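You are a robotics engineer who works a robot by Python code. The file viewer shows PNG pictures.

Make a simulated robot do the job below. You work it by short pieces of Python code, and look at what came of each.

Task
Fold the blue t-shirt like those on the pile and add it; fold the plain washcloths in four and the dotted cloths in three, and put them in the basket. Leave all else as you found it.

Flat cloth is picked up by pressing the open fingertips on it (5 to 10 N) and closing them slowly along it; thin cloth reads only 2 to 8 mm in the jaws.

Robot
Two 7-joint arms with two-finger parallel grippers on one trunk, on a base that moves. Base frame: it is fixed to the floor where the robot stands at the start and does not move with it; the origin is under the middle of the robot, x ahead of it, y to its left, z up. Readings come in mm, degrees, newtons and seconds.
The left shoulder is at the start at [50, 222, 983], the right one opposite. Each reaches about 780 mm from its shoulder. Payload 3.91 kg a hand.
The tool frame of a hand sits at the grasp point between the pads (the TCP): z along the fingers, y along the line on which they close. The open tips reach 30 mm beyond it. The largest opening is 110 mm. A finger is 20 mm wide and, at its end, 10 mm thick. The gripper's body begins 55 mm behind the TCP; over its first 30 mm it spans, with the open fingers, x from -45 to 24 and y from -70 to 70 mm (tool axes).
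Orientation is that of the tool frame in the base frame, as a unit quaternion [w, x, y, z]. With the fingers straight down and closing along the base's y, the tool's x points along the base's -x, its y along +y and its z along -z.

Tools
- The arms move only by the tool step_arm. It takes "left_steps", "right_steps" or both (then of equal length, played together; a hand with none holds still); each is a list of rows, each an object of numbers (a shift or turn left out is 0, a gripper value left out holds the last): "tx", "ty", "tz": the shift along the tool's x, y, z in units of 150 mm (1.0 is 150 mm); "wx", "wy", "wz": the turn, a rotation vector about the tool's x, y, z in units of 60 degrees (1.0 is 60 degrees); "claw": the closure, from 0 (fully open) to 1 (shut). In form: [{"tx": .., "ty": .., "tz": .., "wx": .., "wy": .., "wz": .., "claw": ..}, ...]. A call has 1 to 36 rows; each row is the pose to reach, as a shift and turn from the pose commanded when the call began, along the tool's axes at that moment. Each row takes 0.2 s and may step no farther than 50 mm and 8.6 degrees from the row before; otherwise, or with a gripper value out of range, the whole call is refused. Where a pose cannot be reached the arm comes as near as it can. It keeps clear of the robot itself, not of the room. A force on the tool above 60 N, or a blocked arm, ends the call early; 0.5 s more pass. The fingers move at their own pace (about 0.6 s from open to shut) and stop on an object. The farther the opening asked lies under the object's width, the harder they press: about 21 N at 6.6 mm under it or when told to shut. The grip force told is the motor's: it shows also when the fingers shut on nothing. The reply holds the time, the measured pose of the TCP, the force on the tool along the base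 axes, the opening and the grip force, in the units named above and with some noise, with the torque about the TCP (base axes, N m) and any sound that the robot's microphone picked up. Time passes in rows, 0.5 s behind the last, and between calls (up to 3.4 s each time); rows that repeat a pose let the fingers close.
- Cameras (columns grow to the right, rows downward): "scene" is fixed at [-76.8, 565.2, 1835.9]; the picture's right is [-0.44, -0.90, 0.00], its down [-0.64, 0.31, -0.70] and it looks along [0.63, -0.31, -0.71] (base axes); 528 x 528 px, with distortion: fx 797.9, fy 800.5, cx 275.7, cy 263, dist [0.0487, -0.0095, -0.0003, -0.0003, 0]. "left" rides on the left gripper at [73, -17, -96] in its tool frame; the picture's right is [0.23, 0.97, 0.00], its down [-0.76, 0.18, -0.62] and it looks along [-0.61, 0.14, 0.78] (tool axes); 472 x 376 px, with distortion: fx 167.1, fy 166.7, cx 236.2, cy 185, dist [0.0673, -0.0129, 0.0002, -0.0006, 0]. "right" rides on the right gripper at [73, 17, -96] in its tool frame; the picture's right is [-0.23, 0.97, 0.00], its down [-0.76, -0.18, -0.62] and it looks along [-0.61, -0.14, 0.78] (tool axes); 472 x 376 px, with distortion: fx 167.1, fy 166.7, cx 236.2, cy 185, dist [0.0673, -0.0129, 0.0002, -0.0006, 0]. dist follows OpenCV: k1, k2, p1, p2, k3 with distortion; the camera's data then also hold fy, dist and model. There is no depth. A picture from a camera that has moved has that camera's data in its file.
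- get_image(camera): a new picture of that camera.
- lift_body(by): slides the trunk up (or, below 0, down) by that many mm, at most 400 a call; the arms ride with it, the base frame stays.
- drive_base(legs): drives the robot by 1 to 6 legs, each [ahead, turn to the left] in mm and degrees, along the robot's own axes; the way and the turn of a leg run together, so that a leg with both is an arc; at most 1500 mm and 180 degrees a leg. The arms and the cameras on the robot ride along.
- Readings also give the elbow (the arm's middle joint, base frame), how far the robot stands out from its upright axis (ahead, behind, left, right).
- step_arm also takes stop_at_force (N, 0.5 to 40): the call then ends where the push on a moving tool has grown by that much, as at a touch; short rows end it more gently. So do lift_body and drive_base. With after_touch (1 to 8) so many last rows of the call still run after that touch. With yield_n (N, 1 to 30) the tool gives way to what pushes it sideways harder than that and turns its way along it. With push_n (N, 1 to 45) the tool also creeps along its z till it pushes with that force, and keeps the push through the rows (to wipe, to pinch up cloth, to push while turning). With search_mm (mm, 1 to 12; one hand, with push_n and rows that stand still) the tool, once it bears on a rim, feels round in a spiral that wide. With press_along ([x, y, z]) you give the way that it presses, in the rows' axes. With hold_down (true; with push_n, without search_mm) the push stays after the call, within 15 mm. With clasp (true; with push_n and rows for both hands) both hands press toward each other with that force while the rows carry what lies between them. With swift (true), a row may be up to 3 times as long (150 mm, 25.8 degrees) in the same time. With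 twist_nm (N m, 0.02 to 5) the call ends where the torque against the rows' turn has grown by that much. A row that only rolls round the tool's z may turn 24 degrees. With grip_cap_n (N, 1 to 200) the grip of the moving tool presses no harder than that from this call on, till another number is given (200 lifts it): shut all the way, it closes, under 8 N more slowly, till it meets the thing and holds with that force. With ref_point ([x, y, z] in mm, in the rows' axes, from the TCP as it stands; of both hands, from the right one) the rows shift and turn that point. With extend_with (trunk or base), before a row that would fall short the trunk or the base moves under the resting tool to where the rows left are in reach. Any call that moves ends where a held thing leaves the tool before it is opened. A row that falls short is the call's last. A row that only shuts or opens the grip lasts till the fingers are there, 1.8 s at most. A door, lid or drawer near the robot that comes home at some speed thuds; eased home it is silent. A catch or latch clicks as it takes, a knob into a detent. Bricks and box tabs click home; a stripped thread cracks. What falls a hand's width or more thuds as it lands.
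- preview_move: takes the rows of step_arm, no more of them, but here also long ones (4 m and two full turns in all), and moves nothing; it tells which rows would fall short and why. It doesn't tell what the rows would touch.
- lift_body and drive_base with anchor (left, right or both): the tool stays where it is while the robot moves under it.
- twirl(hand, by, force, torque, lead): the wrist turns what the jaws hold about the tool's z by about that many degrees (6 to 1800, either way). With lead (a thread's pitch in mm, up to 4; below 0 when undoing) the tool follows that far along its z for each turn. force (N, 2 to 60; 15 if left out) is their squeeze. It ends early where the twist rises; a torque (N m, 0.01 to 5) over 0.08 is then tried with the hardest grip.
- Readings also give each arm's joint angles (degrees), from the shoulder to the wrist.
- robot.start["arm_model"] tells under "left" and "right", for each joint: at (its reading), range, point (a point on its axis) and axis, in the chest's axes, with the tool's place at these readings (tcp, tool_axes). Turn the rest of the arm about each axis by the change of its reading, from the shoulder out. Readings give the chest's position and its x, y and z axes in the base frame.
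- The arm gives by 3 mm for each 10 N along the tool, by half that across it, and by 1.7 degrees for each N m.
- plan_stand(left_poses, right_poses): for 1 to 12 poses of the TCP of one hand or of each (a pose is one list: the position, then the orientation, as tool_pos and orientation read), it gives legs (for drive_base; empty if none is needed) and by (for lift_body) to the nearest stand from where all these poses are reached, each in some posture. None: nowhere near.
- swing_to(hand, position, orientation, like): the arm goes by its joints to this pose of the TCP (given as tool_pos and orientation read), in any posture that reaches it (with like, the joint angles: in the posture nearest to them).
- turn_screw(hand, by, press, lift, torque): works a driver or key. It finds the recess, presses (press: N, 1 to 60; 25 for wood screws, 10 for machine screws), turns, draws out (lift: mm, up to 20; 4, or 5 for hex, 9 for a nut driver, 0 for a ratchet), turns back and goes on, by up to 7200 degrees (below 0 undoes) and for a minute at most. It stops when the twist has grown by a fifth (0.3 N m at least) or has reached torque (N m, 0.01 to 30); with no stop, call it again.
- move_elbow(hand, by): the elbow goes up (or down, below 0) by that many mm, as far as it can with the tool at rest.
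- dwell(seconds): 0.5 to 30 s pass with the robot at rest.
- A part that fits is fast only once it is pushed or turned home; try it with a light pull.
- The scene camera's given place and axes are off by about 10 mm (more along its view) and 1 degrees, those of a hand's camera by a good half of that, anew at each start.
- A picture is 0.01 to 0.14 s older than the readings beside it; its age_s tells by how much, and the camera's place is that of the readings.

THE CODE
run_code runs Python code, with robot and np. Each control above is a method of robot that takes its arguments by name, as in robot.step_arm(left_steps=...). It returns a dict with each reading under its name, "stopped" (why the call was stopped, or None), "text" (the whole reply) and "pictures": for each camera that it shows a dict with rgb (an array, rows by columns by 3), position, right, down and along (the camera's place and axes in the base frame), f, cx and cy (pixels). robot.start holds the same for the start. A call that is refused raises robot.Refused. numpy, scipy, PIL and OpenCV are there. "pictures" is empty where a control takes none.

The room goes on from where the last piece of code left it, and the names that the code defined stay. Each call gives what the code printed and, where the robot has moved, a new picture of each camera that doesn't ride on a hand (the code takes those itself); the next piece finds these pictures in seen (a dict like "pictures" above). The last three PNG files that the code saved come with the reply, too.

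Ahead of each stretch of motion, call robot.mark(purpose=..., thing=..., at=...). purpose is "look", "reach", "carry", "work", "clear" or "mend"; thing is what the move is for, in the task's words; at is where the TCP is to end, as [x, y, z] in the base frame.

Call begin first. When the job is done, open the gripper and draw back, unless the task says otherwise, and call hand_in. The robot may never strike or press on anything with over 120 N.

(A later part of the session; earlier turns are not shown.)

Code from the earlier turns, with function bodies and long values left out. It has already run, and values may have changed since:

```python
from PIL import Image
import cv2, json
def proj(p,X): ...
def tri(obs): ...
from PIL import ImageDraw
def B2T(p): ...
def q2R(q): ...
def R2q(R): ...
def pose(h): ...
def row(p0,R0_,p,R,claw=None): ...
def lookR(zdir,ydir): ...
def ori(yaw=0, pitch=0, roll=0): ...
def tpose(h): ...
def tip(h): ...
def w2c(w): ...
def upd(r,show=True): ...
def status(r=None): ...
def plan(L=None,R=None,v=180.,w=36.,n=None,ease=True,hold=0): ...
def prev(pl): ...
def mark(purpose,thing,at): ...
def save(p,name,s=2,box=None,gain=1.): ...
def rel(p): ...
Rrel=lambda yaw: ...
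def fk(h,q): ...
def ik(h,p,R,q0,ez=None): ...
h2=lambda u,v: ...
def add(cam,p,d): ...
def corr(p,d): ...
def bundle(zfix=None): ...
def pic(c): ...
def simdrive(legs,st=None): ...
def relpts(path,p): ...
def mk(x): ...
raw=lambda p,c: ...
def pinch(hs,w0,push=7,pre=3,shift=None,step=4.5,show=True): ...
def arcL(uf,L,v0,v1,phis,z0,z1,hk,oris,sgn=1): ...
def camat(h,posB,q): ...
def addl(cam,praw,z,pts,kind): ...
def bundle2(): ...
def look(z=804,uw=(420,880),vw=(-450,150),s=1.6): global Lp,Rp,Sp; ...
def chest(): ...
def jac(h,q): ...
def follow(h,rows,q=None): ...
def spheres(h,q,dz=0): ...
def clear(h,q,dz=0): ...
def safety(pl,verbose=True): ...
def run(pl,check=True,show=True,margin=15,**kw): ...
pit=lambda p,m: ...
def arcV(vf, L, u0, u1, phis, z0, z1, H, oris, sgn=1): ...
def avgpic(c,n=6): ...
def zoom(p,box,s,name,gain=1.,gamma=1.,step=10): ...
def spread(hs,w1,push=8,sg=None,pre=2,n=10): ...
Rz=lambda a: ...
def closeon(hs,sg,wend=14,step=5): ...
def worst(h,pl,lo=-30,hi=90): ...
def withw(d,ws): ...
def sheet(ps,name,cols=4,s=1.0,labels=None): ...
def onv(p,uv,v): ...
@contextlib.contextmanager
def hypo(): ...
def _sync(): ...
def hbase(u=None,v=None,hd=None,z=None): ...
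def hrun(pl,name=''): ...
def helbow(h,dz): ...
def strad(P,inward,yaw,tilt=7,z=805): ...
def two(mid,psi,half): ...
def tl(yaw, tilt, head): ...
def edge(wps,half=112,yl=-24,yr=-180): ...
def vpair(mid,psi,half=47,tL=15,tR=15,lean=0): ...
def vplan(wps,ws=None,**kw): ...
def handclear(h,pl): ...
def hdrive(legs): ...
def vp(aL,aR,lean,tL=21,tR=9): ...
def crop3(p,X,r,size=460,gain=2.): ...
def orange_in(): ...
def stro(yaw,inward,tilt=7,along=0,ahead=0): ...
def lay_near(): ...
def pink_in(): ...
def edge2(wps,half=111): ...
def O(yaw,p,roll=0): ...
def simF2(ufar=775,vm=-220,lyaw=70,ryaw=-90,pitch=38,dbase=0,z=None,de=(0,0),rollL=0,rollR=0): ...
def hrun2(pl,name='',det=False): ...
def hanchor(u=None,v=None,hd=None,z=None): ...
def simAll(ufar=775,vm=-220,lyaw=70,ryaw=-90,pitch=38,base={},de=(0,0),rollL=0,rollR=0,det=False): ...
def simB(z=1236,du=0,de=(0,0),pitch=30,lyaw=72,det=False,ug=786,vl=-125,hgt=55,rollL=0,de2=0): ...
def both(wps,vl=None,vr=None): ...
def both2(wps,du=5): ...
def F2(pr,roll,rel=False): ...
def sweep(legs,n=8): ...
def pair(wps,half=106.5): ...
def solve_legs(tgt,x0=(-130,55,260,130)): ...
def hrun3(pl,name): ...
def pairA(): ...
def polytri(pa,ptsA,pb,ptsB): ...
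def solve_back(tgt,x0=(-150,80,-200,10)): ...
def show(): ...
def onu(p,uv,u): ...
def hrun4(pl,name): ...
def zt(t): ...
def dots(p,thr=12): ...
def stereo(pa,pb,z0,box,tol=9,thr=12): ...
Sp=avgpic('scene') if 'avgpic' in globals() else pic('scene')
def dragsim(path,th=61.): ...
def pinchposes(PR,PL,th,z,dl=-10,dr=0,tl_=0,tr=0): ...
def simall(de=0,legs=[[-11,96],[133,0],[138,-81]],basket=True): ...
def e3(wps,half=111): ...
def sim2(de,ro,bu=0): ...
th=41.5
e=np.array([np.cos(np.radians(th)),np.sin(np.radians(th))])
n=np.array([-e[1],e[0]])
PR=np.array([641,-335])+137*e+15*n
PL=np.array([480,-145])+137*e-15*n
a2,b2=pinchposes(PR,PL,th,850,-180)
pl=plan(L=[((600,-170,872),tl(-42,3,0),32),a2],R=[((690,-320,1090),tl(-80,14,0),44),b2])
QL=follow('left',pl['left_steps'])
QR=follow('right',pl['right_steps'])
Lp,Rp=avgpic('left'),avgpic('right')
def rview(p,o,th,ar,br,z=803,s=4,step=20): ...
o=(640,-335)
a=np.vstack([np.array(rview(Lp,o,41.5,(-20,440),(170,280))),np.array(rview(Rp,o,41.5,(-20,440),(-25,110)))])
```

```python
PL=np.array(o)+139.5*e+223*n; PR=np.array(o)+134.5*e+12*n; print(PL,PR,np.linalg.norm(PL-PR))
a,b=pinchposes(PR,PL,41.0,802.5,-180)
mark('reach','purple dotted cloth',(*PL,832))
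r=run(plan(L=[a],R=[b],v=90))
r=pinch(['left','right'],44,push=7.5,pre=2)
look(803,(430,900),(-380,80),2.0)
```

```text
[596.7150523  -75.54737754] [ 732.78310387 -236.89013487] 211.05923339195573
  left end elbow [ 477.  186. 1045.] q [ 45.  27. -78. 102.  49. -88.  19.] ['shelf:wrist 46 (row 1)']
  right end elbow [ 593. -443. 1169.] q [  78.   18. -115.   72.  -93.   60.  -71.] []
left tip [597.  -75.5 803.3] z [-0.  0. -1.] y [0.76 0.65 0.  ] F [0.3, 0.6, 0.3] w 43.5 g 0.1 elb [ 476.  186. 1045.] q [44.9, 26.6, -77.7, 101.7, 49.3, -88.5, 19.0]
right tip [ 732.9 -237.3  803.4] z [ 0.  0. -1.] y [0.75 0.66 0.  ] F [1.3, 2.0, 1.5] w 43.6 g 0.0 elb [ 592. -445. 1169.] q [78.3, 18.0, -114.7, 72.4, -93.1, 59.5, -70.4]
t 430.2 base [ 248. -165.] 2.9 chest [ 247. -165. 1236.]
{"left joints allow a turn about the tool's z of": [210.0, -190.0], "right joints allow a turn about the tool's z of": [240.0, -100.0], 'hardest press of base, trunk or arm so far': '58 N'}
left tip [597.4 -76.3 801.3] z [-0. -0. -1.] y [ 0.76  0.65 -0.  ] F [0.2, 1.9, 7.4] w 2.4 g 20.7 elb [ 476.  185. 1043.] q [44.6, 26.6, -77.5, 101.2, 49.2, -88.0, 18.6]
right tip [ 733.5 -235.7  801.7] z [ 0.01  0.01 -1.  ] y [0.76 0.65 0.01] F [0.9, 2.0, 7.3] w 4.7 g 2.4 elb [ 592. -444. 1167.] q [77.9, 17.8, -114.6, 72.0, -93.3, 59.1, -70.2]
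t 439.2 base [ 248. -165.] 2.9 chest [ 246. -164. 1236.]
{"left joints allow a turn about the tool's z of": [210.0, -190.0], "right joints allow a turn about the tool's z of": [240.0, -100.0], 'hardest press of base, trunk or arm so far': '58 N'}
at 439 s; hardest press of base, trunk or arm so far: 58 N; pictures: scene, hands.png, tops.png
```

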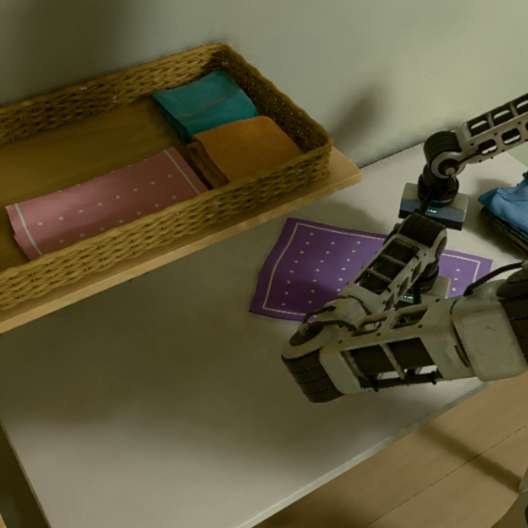

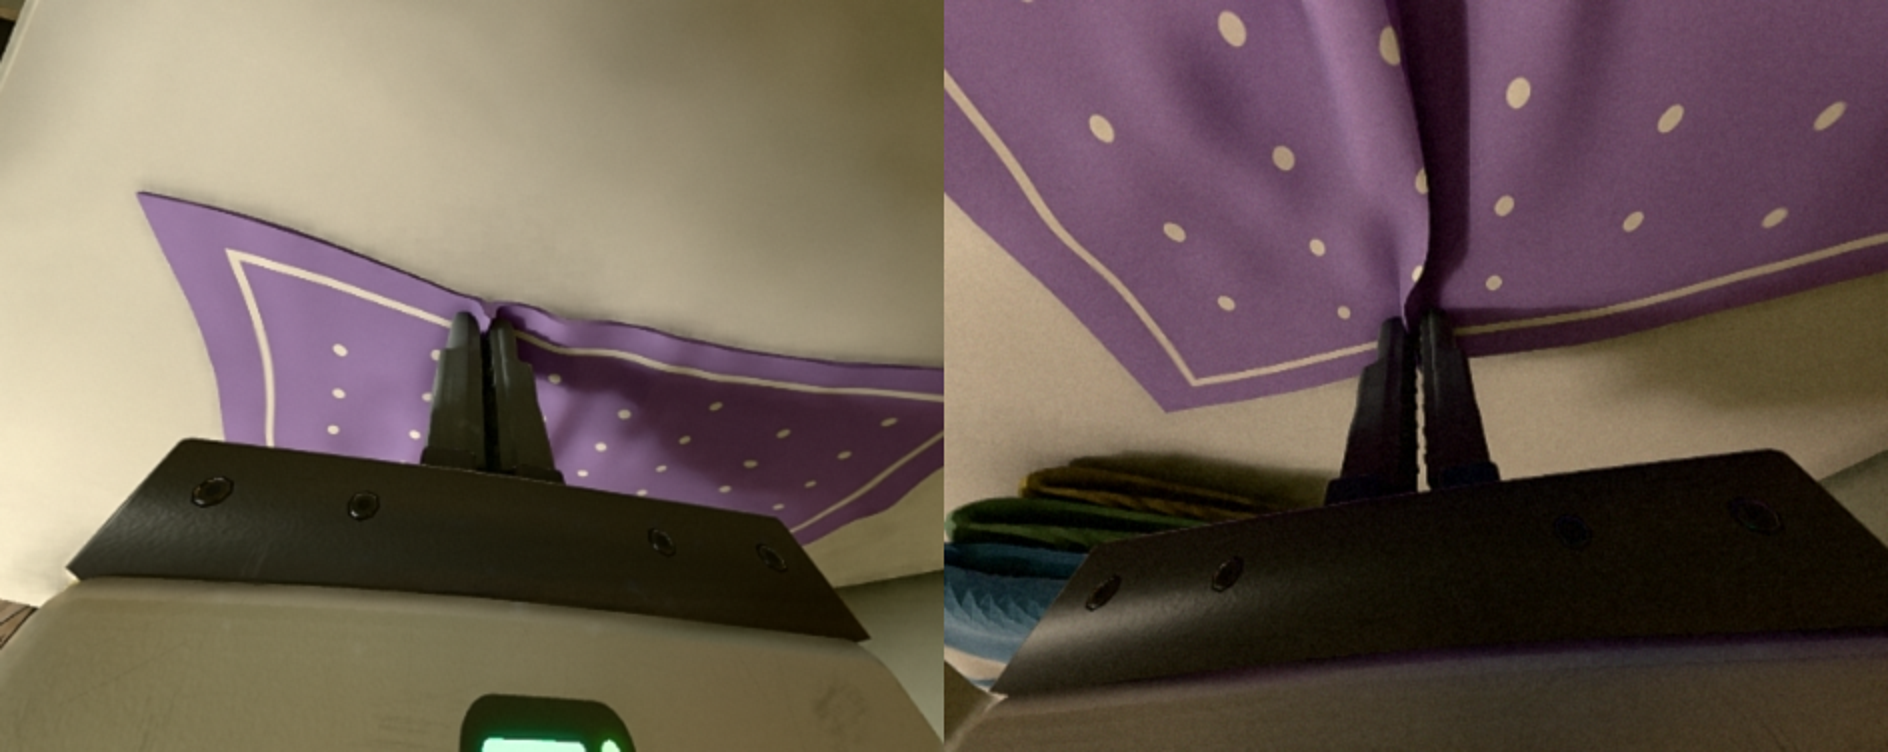

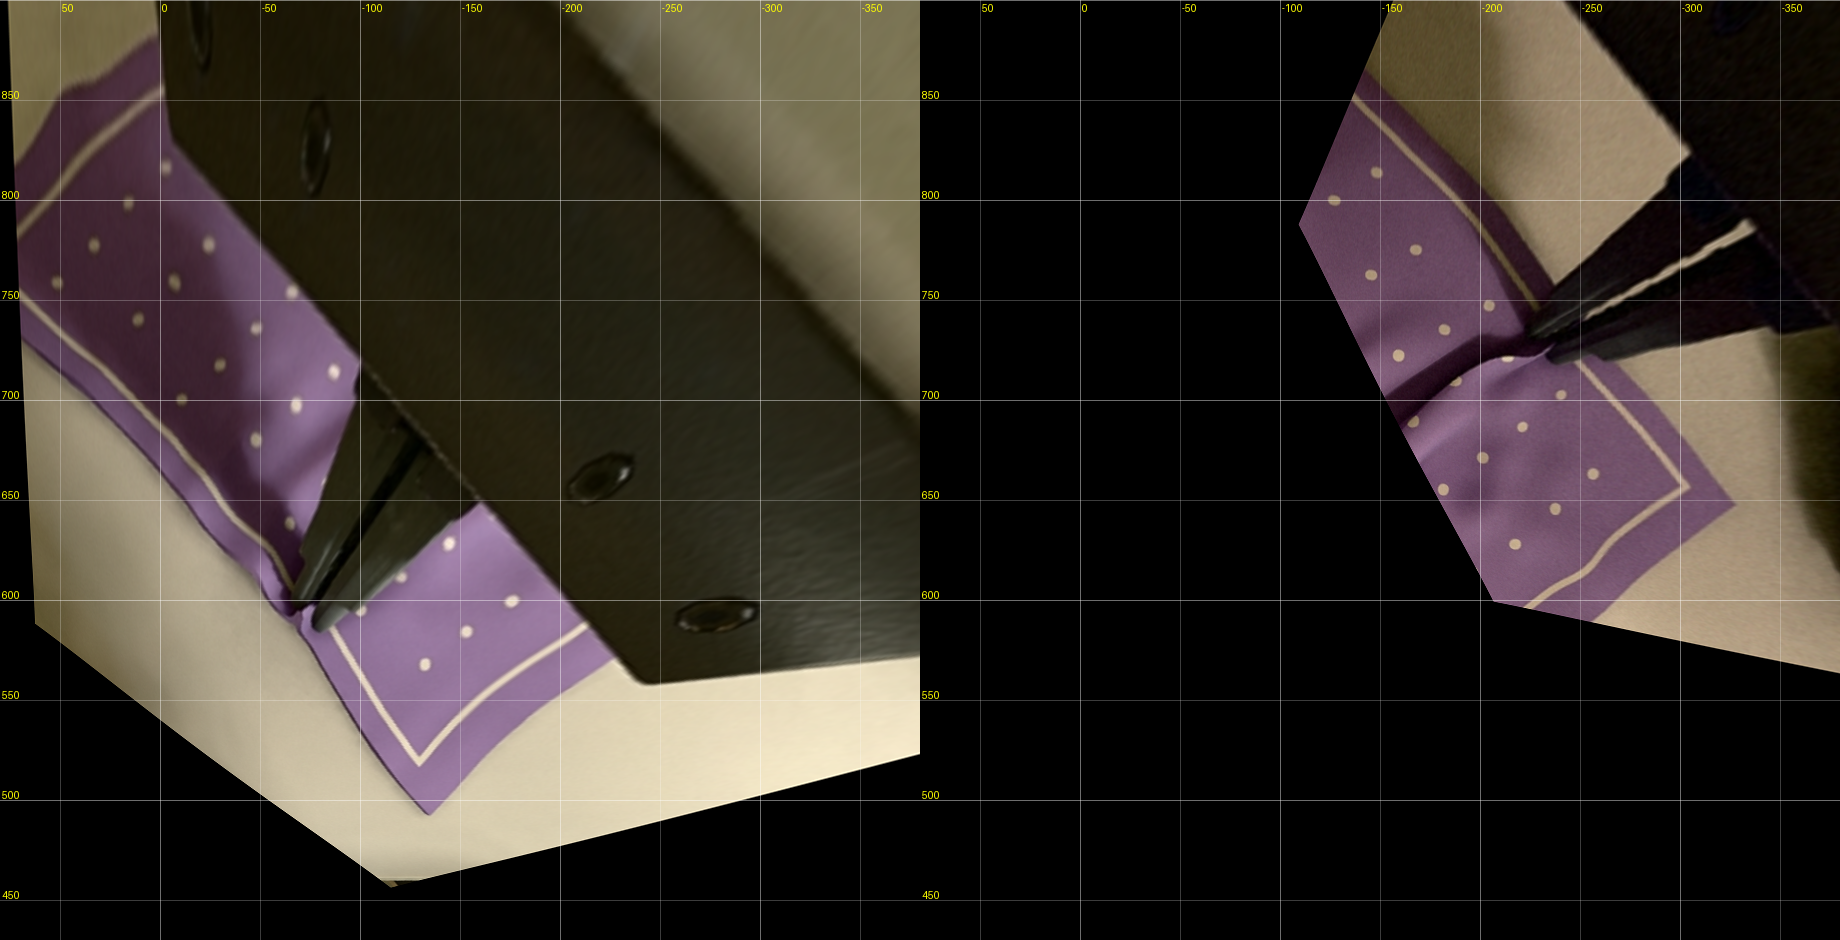

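```python
print(r['text']); print(r['stopped'])
g=robot.get_image(camera='right'); print({k:v for k,v in g.items() if 'grip' in k})
print(g['text'][:600])
```

```text
t: 439.2
left_tool_pos: [602.2, 0.4, 831.3]
left_orientation: [0.001, 0.358, 0.934, -0.002]
left_wrist_force: [0.2, 1.9, 7.4]
left_mean force: [0.19, 1.56, 7.43]
left_moment: [-0.17, 0.18, -0.22]
left_grip_width: 2.4
left_gripper_force: 20.7
left_joint angles: [44.6, 26.6, -77.5, 101.2, 49.2, -88.0, 18.6]
left_elbow: [449.0, 244.0, 1043.0]
right_tool_pos: [757.3, -140.9, 831.7]
right_orientation: [0.002, 0.358, 0.934, 0.006]
right_wrist_force: [0.9, 2.0, 7.3]
right_mean force: [0.89, 1.37, 7.12]
right_moment: [-0.36, -0.03, 0.03]
right_grip_width: 4.7
right_gripper_force: 2.4
right_joint angles: [77.9, 17.8, -114.6, 72.0, -93.3, 59.1, -70.2]
right_elbow: [644.0, -365.0, 1167.0]
left joints allow a turn about the tool's z of: [210.0, -190.0]
right joints allow a turn about the tool's z of: [240.0, -100.0]
trunk travel left (down, up): [-478.0, 4.0]
robot x, y, heading: [267.2, -132.4, 10.2]
stands out: [540.0, 290.0, 400.0, 370.0]
chest position: [265.3, -131.8, 1236.1]
chest axes: [[0.9842, 0.1768, 0.0007], [-0.1768, 0.9842, -0.0002], [-0.0007, 0.0001, 1.0]]
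hardest press of base, trunk or arm so far: 58 N
None
{}
taken
at 439 s; hardest press of base, trunk or arm so far: 58 N; pictures: none, as the robot has not moved
```

```python
Rp=avgpic('right',3); Lp=avgpic('left',3)
a=np.hstack([cv2.resize(p['rgb'][120:260,180:310],None,fx=6,fy=6,interpolation=cv2.INTER_CUBIC) for p in (Lp,Rp)]); Image.fromarray(a).save('hands.png')
```

```text
at 439 s; hardest press of base, trunk or arm so far: 58 N; pictures: hands.png
```

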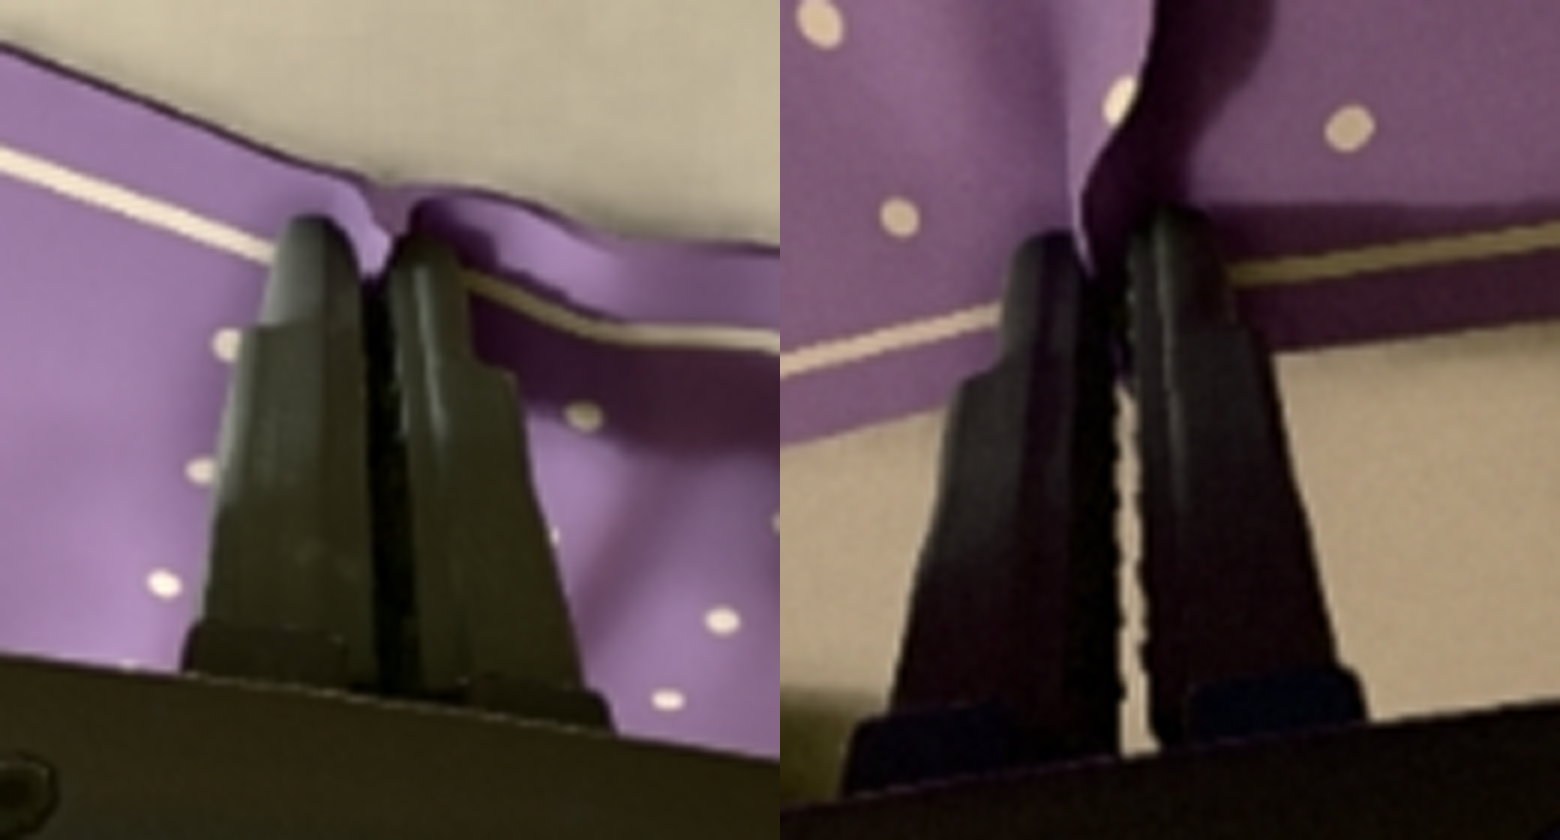

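```python
r=robot.step_arm(right_steps=[dict(tz=-0.5/150,claw=1.0)]); upd(r)
```

```text
left tip [597.4 -76.3 801.3] z [-0. -0. -1.] y [ 0.76  0.65 -0.  ] F [0.2, 1.8, 7.4] w 2.4 g 20.8 elb [ 476.  185. 1043.] q [44.6, 26.6, -77.5, 101.2, 49.2, -88.0, 18.6]
right tip [ 733.5 -235.7  801.7] z [ 0.01  0.01 -1.  ] y [0.76 0.65 0.01] F [0.9, 2.0, 7.3] w 4.7 g 2.3 elb [ 592. -444. 1167.] q [77.9, 17.8, -114.6, 72.0, -93.3, 59.1, -70.2]
t 439.5 base [ 248. -165.] 2.9 chest [ 246. -164. 1236.]
{"right joints allow a turn about the tool's z of": [240.0, -100.0], 'hardest press of base, trunk or arm so far': '58 N'}
at 440 s; hardest press of base, trunk or arm so far: 58 N; pictures: scene
```

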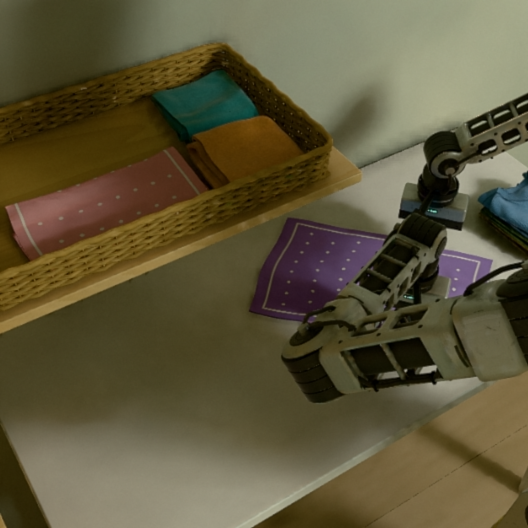

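```python
mark('mend','purple dotted cloth',(*tip('right')[:2],832))
r=robot.step_arm(right_steps=[dict(tx=0,claw=float(w2c(9))),dict(tx=0,claw=1.0),dict(tx=0,claw=1.0)]); upd(r)
Rp=avgpic('right',3); Lp=avgpic('left',3)
a=np.hstack([cv2.resize(p['rgb'][120:260,180:310],None,fx=6,fy=6,interpolation=cv2.INTER_CUBIC) for p in (Lp,Rp)]); Image.fromarray(a).save('hands.png')
```

```text
left tip [597.4 -76.3 801.3] z [-0. -0. -1.] y [ 0.76  0.65 -0.  ] F [0.0, 2.0, 7.6] w 2.4 g 20.7 elb [ 476.  185. 1043.] q [44.6, 26.6, -77.5, 101.2, 49.2, -88.0, 18.7]
right tip [ 733.7 -235.9  801.8] z [ 0.01  0.01 -1.  ] y [0.76 0.65 0.01] F [1.1, 0.9, 2.7] w 2.8 g 10.3 elb [ 592. -444. 1168.] q [78.0, 17.9, -114.6, 72.3, -93.5, 59.0, -69.9]
t 445.7 base [ 248. -165.] 2.9 chest [ 247. -165. 1236.]
{"right joints allow a turn about the tool's z of": [240.0, -100.0], 'hardest press of base, trunk or arm so far': '58 N'}
at 446 s; hardest press of base, trunk or arm so far: 58 N; pictures: scene, hands.png
```

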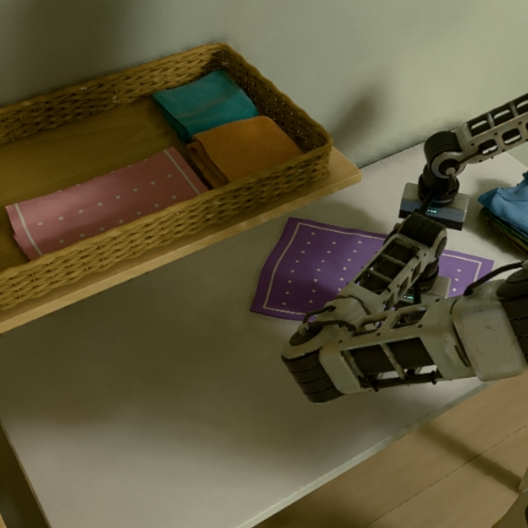

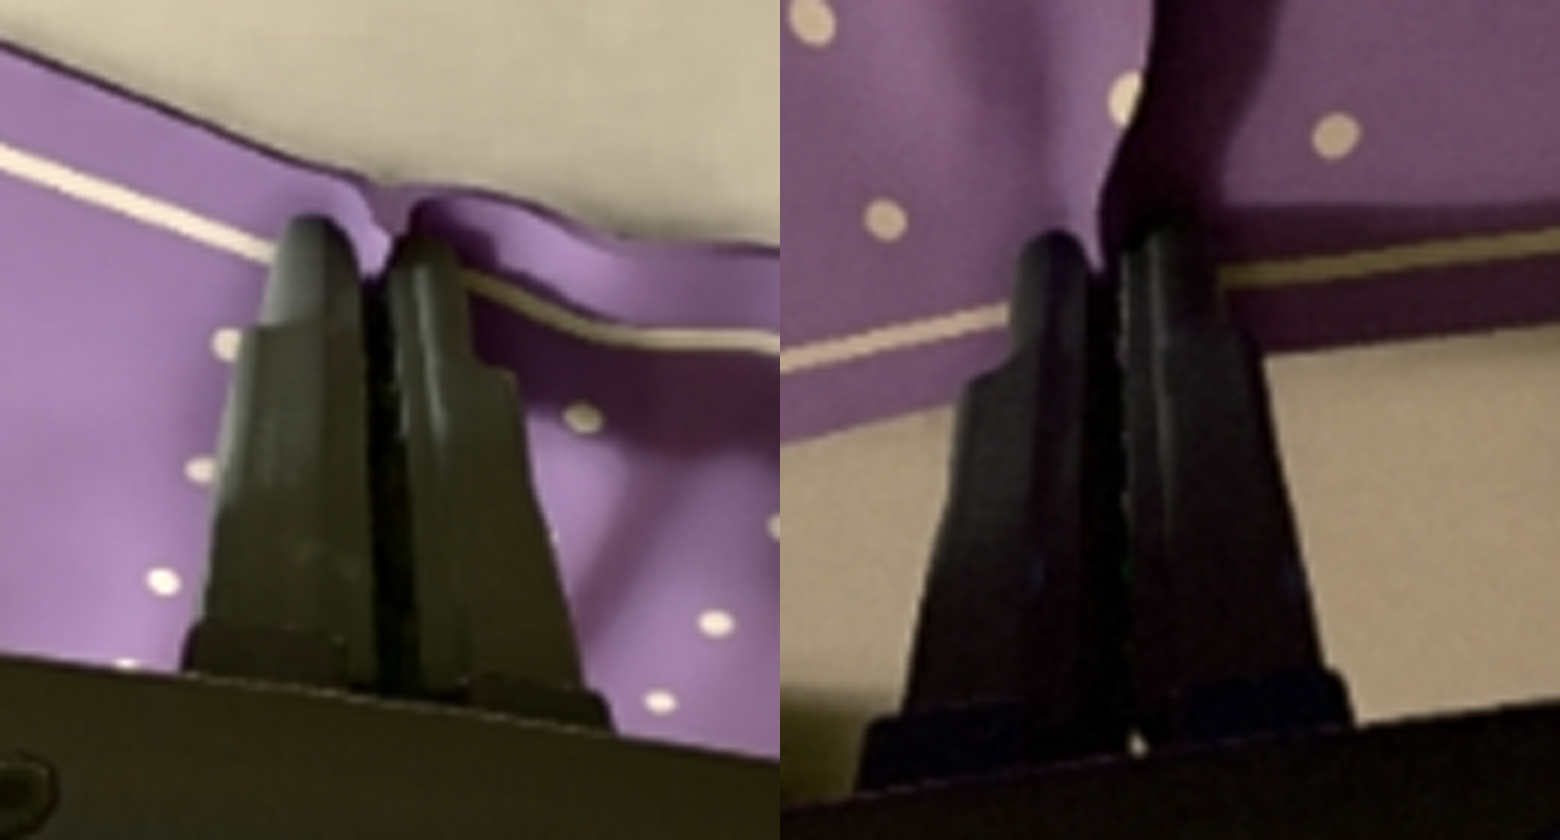

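```python
HALF=105.3
m=(tip('left')+tip('right'))/2; d=tip('left')-tip('right'); print(m,np.degrees(np.arctan2(d[1],d[0])),np.linalg.norm(d))
pl=plan(**e3([((m[0]-3,m[1]-6,870),127,2,None,1),((635,-200,985),107,10,None,6),((592,-228,1092),90,18,None,9)],HALF),v=150,w=30)
prev(pl); safety(pl); print(worst('left',pl))
with hypo(): hrun4(pl,'lift')
```

```text
[ 665.53650135 -156.10161303  801.55146917] 130.50563304338377 209.80750027603645
rows 13 | every row is in reach
  left end elbow [ 556.  167. 1169.] q [  74.   22.  -62.  129.   72. -110.    5.] ['shelf:hand 38 (row 7)', 'basketfront:elbow 62 (row 13)']
  right end elbow [ 474. -617. 1320.] q [ 120.   58. -104.  142.  -89.   83.   -4.] []
[60, 47, 45, 44, 48, 40, 38, 43, 51, 67, 63, 60, 60]
lift {'left': (0, 4, 6), 'right': (0, 2, 4)} {'left': {'shelf': 37, 'basketfront': 62}, 'right': {}} [array([ 556.,  167., 1169.]), array([ 474., -617., 1320.])] [array([  74.,   22.,  -62.,  129.,   72., -110.,    5.]), array([ 120.,   58., -104.,  142.,  -89.,   83.,   -4.])]
at 446 s; hardest press of base, trunk or arm so far: 58 N; pictures: scene
```

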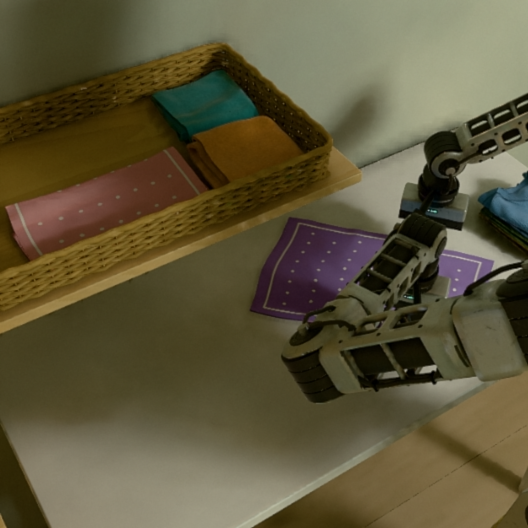

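```python
mark('work','purple dotted cloth',(583,-228,1120))
r=run(pl)
look(None)
Image.fromarray(Sp['rgb']).resize((1056,1056),Image.BICUBIC).save('scene.png')
```

```text
left end elbow [ 556.  167. 1169.] q [  74.   22.  -62.  129.   72. -110.    5.] ['shelf:hand 38 (row 7)', 'basketfront:elbow 62 (row 13)']
  right end elbow [ 474. -617. 1320.] q [ 120.   58. -104.  142.  -89.   83.   -4.] []
left tip [ 592.3 -122.6 1089.4] z [ 0.3  -0.15 -0.94] y [0.95 0.05 0.3 ] F [-0.7, 1.4, -1.4] w 2.4 g 20.9 elb [ 555.  187. 1218.] q [84.6, 25.9, -71.7, 129.0, 77.1, -99.2, 7.5]
right tip [ 593.7 -334.1 1089.9] z [ 0.3   0.   -0.95] y [0.95 0.   0.3 ] F [-0.3, 2.2, 0.6] w 2.8 g 10.1 elb [ 475. -617. 1319.] q [119.2, 57.7, -104.4, 141.0, -89.7, 83.2, -4.8]
t 448.7 base [ 248. -165.] 2.9 chest [ 247. -165. 1238.]
{"left joints allow a turn about the tool's z of": [180.0, -170.0], "right joints allow a turn about the tool's z of": [170.0, -160.0], 'hardest press of base, trunk or arm so far': '58 N'}
at 449 s; hardest press of base, trunk or arm so far: 58 N; pictures: scene, hands.png, scene.png
```

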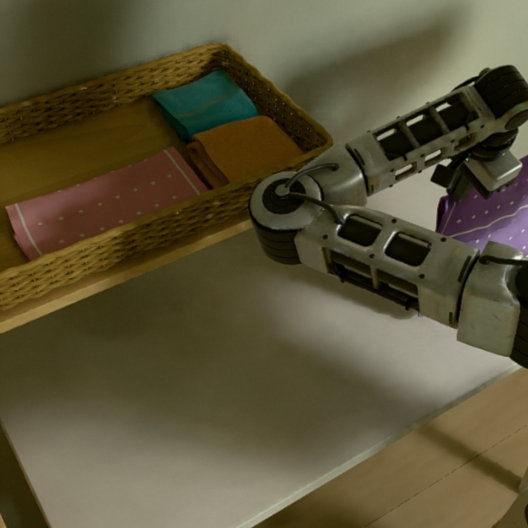

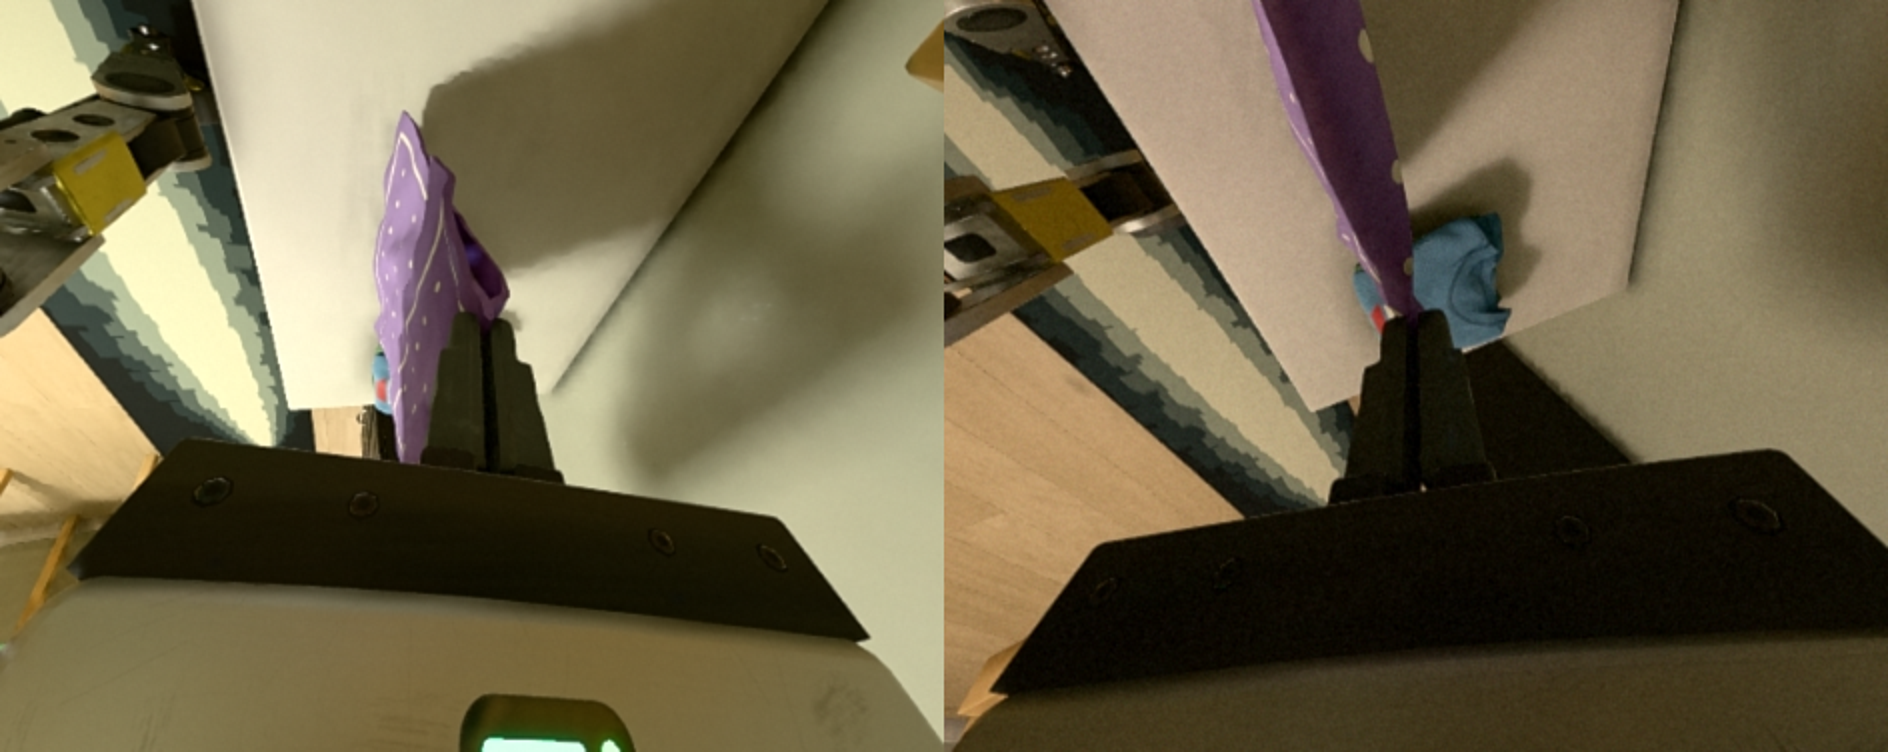

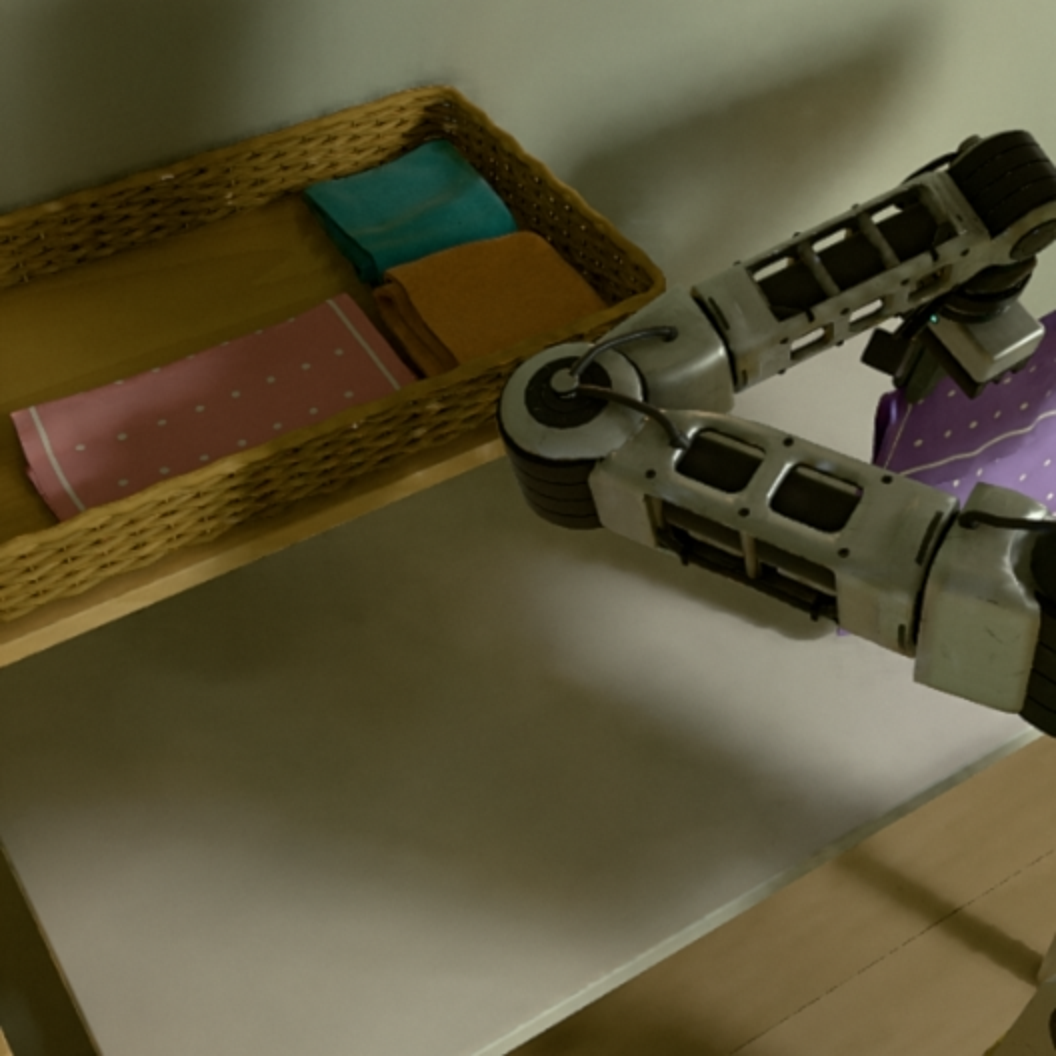

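```python
Lp,Rp,Sp=avgpic('left'),avgpic('right'),avgpic('scene')
print(tri([(Lp,(201.7,55)),(Sp,(419,317.3))]))
a=np.hstack([cv2.resize(Lp['rgb'][30:250,150:300],None,fx=5,fy=5,interpolation=cv2.INTER_CUBIC),cv2.resize(Sp['rgb'][130:350,378:528],None,fx=5,fy=5,interpolation=cv2.INTER_CUBIC)]); Image.fromarray(a).save('hands.png')
```

```text
(array([ 597.5, -109.9,  825.2]), [np.float64(1.0), np.float64(1.0)])
at 452 s; hardest press of base, trunk or arm so far: 58 N; pictures: hands.png
```

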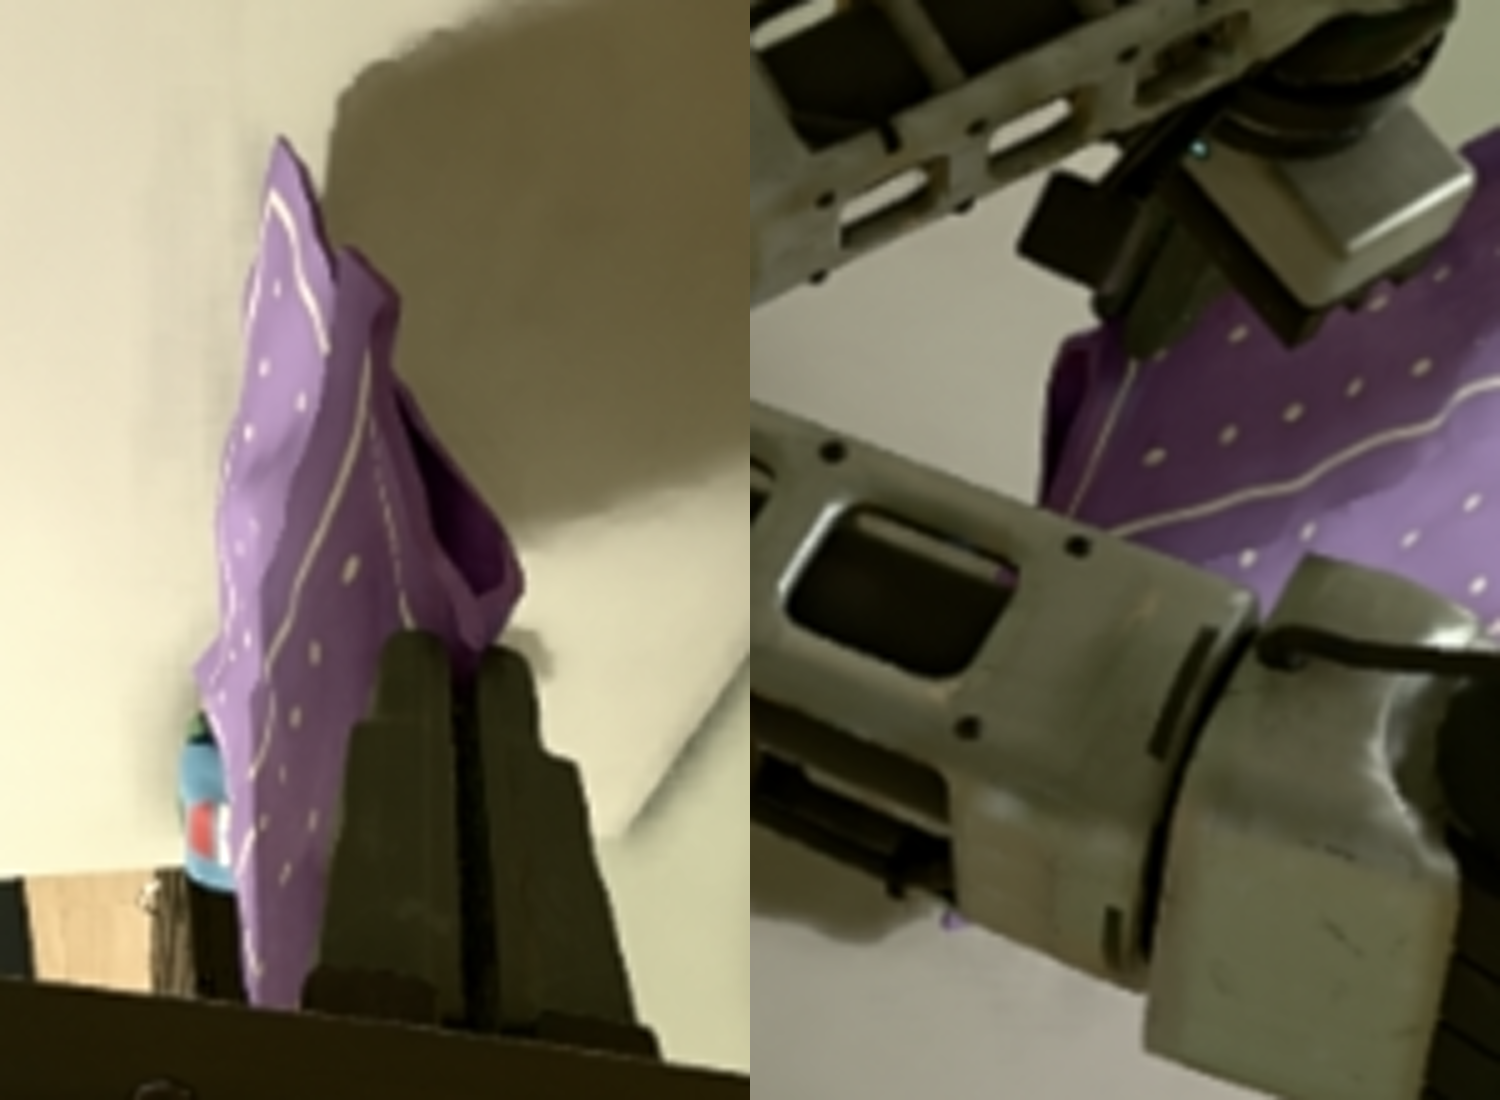

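```python
print('A corner',onu(Lp,(219,79.6),596))
pl=plan(**e3([((604,-228,1070),90,20,None,9),((648,-228,1049),90,24,None,8),((700,-228,1003),90,30,None,6),((738,-228,936),90,34,None,3)],HALF),v=110,w=30)
prev(pl); safety(pl); print(worst('left',pl,hi=50))
with hypo():
    hrun4(pl,'lay')
    hrun4(plan(**e3([((700,-228,912),90,32,None,2),((655,-228,870),90,27),((619,-228,812),90,22)],HALF)),'roll')
```

```text
A corner [ 596. -101.  961.]
rows 11 | every row is in reach
  left end elbow [ 550.  166. 1149.] q [ 72.  22. -93. 104.  38. -78.  -3.] ['shelf:hand 23 (row 8)', 'basketfront:fore 57 (row 11)']
  right end elbow [ 532. -581. 1240.] q [  93.   48. -119.  119. -139.   62.    3.] []
[65, 67, 67, 67, 53, 37, 31, 21, 25, 40, 33]
lay {'left': (0, 14, 4), 'right': (0, 2, 4)} {'left': {'shelf': 22, 'basketfront': 56}, 'right': {}} [array([ 550.,  166., 1149.]), array([ 532., -581., 1240.])] [array([ 72.,  22., -93., 104.,  38., -78.,  -3.]), array([  93.,   48., -119.,  119., -139.,   62.,    3.])]
roll {'left': (0, 32, 6), 'right': (0, 12, 5)} {'left': {'shelf': 44, 'basketfront': 63, 'table': 68}, 'right': {'table': 68, 'pile': 42}} [array([ 523.,  157., 1085.]), array([ 530., -574., 1175.])] [array([  59.,   20., -102.,  107.,   32.,  -79.,    5.]), array([  77.,   45., -126.,  121., -151.,   62.,   15.])]
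at 452 s; hardest press of base, trunk or arm so far: 58 N; pictures: scene
```

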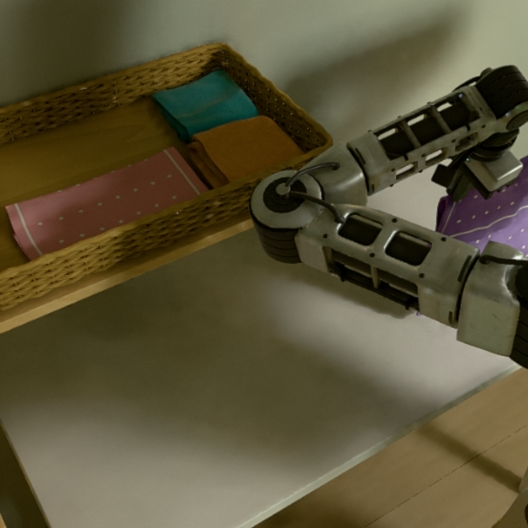

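```python
pl=plan(**e3([((603,-229,1070),90,21,None,6),((646,-232,1049),90,27,None,3),((697,-234,1003),90,33,None,1),((736,-234,938),90,35,None,0)],HALF),v=110,w=30)
prev(pl); print(worst('left',pl,hi=50))
mark('work','purple dotted cloth',(719,-234,962))
r=run(pl,margin=25)
look(803,(520,860),(-420,-40),2.4)
Image.fromarray(Sp['rgb']).resize((1056,1056),Image.BICUBIC).save('scene.png')
```

```text
rows 11 | every row is in reach
[63, 61, 59, 56, 56, 50, 45, 33, 34, 39, 43]
  left end elbow [ 558.  152. 1159.] q [ 74.  19. -96. 104.  38. -81.  -1.] ['shelf:hand 35 (row 8)', 'basketfront:elbow 57 (row 6)']
  right end elbow [ 527. -587. 1241.] q [  94.   49. -120.  120. -141.   62.    3.] []
left tip [ 736.3 -127.8  938.2] z [ 0.58  0.   -0.82] y [0.82 0.   0.58] F [-1.6, -0.9, -0.6] w 2.4 g 21.0 elb [ 558.  153. 1158.] q [74.8, 19.2, -95.9, 103.9, 37.8, -80.8, -1.3]
right tip [ 735.4 -339.   938.2] z [ 0.57 -0.   -0.82] y [0.82 0.   0.57] F [-0.7, 1.0, 0.7] w 2.8 g 9.7 elb [ 526. -588. 1238.] q [93.3, 49.4, -118.8, 120.2, -140.5, 62.8, 2.6]
t 454.7 base [ 248. -165.] 2.9 chest [ 247. -165. 1236.]
{"left joints allow a turn about the tool's z of": [210.0, -230.0], "right joints allow a turn about the tool's z of": [220.0, -190.0], 'hardest press of base, trunk or arm so far': '58 N'}
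at 455 s; hardest press of base, trunk or arm so far: 58 N; pictures: scene, hands.png, tops.png, scene.png
```

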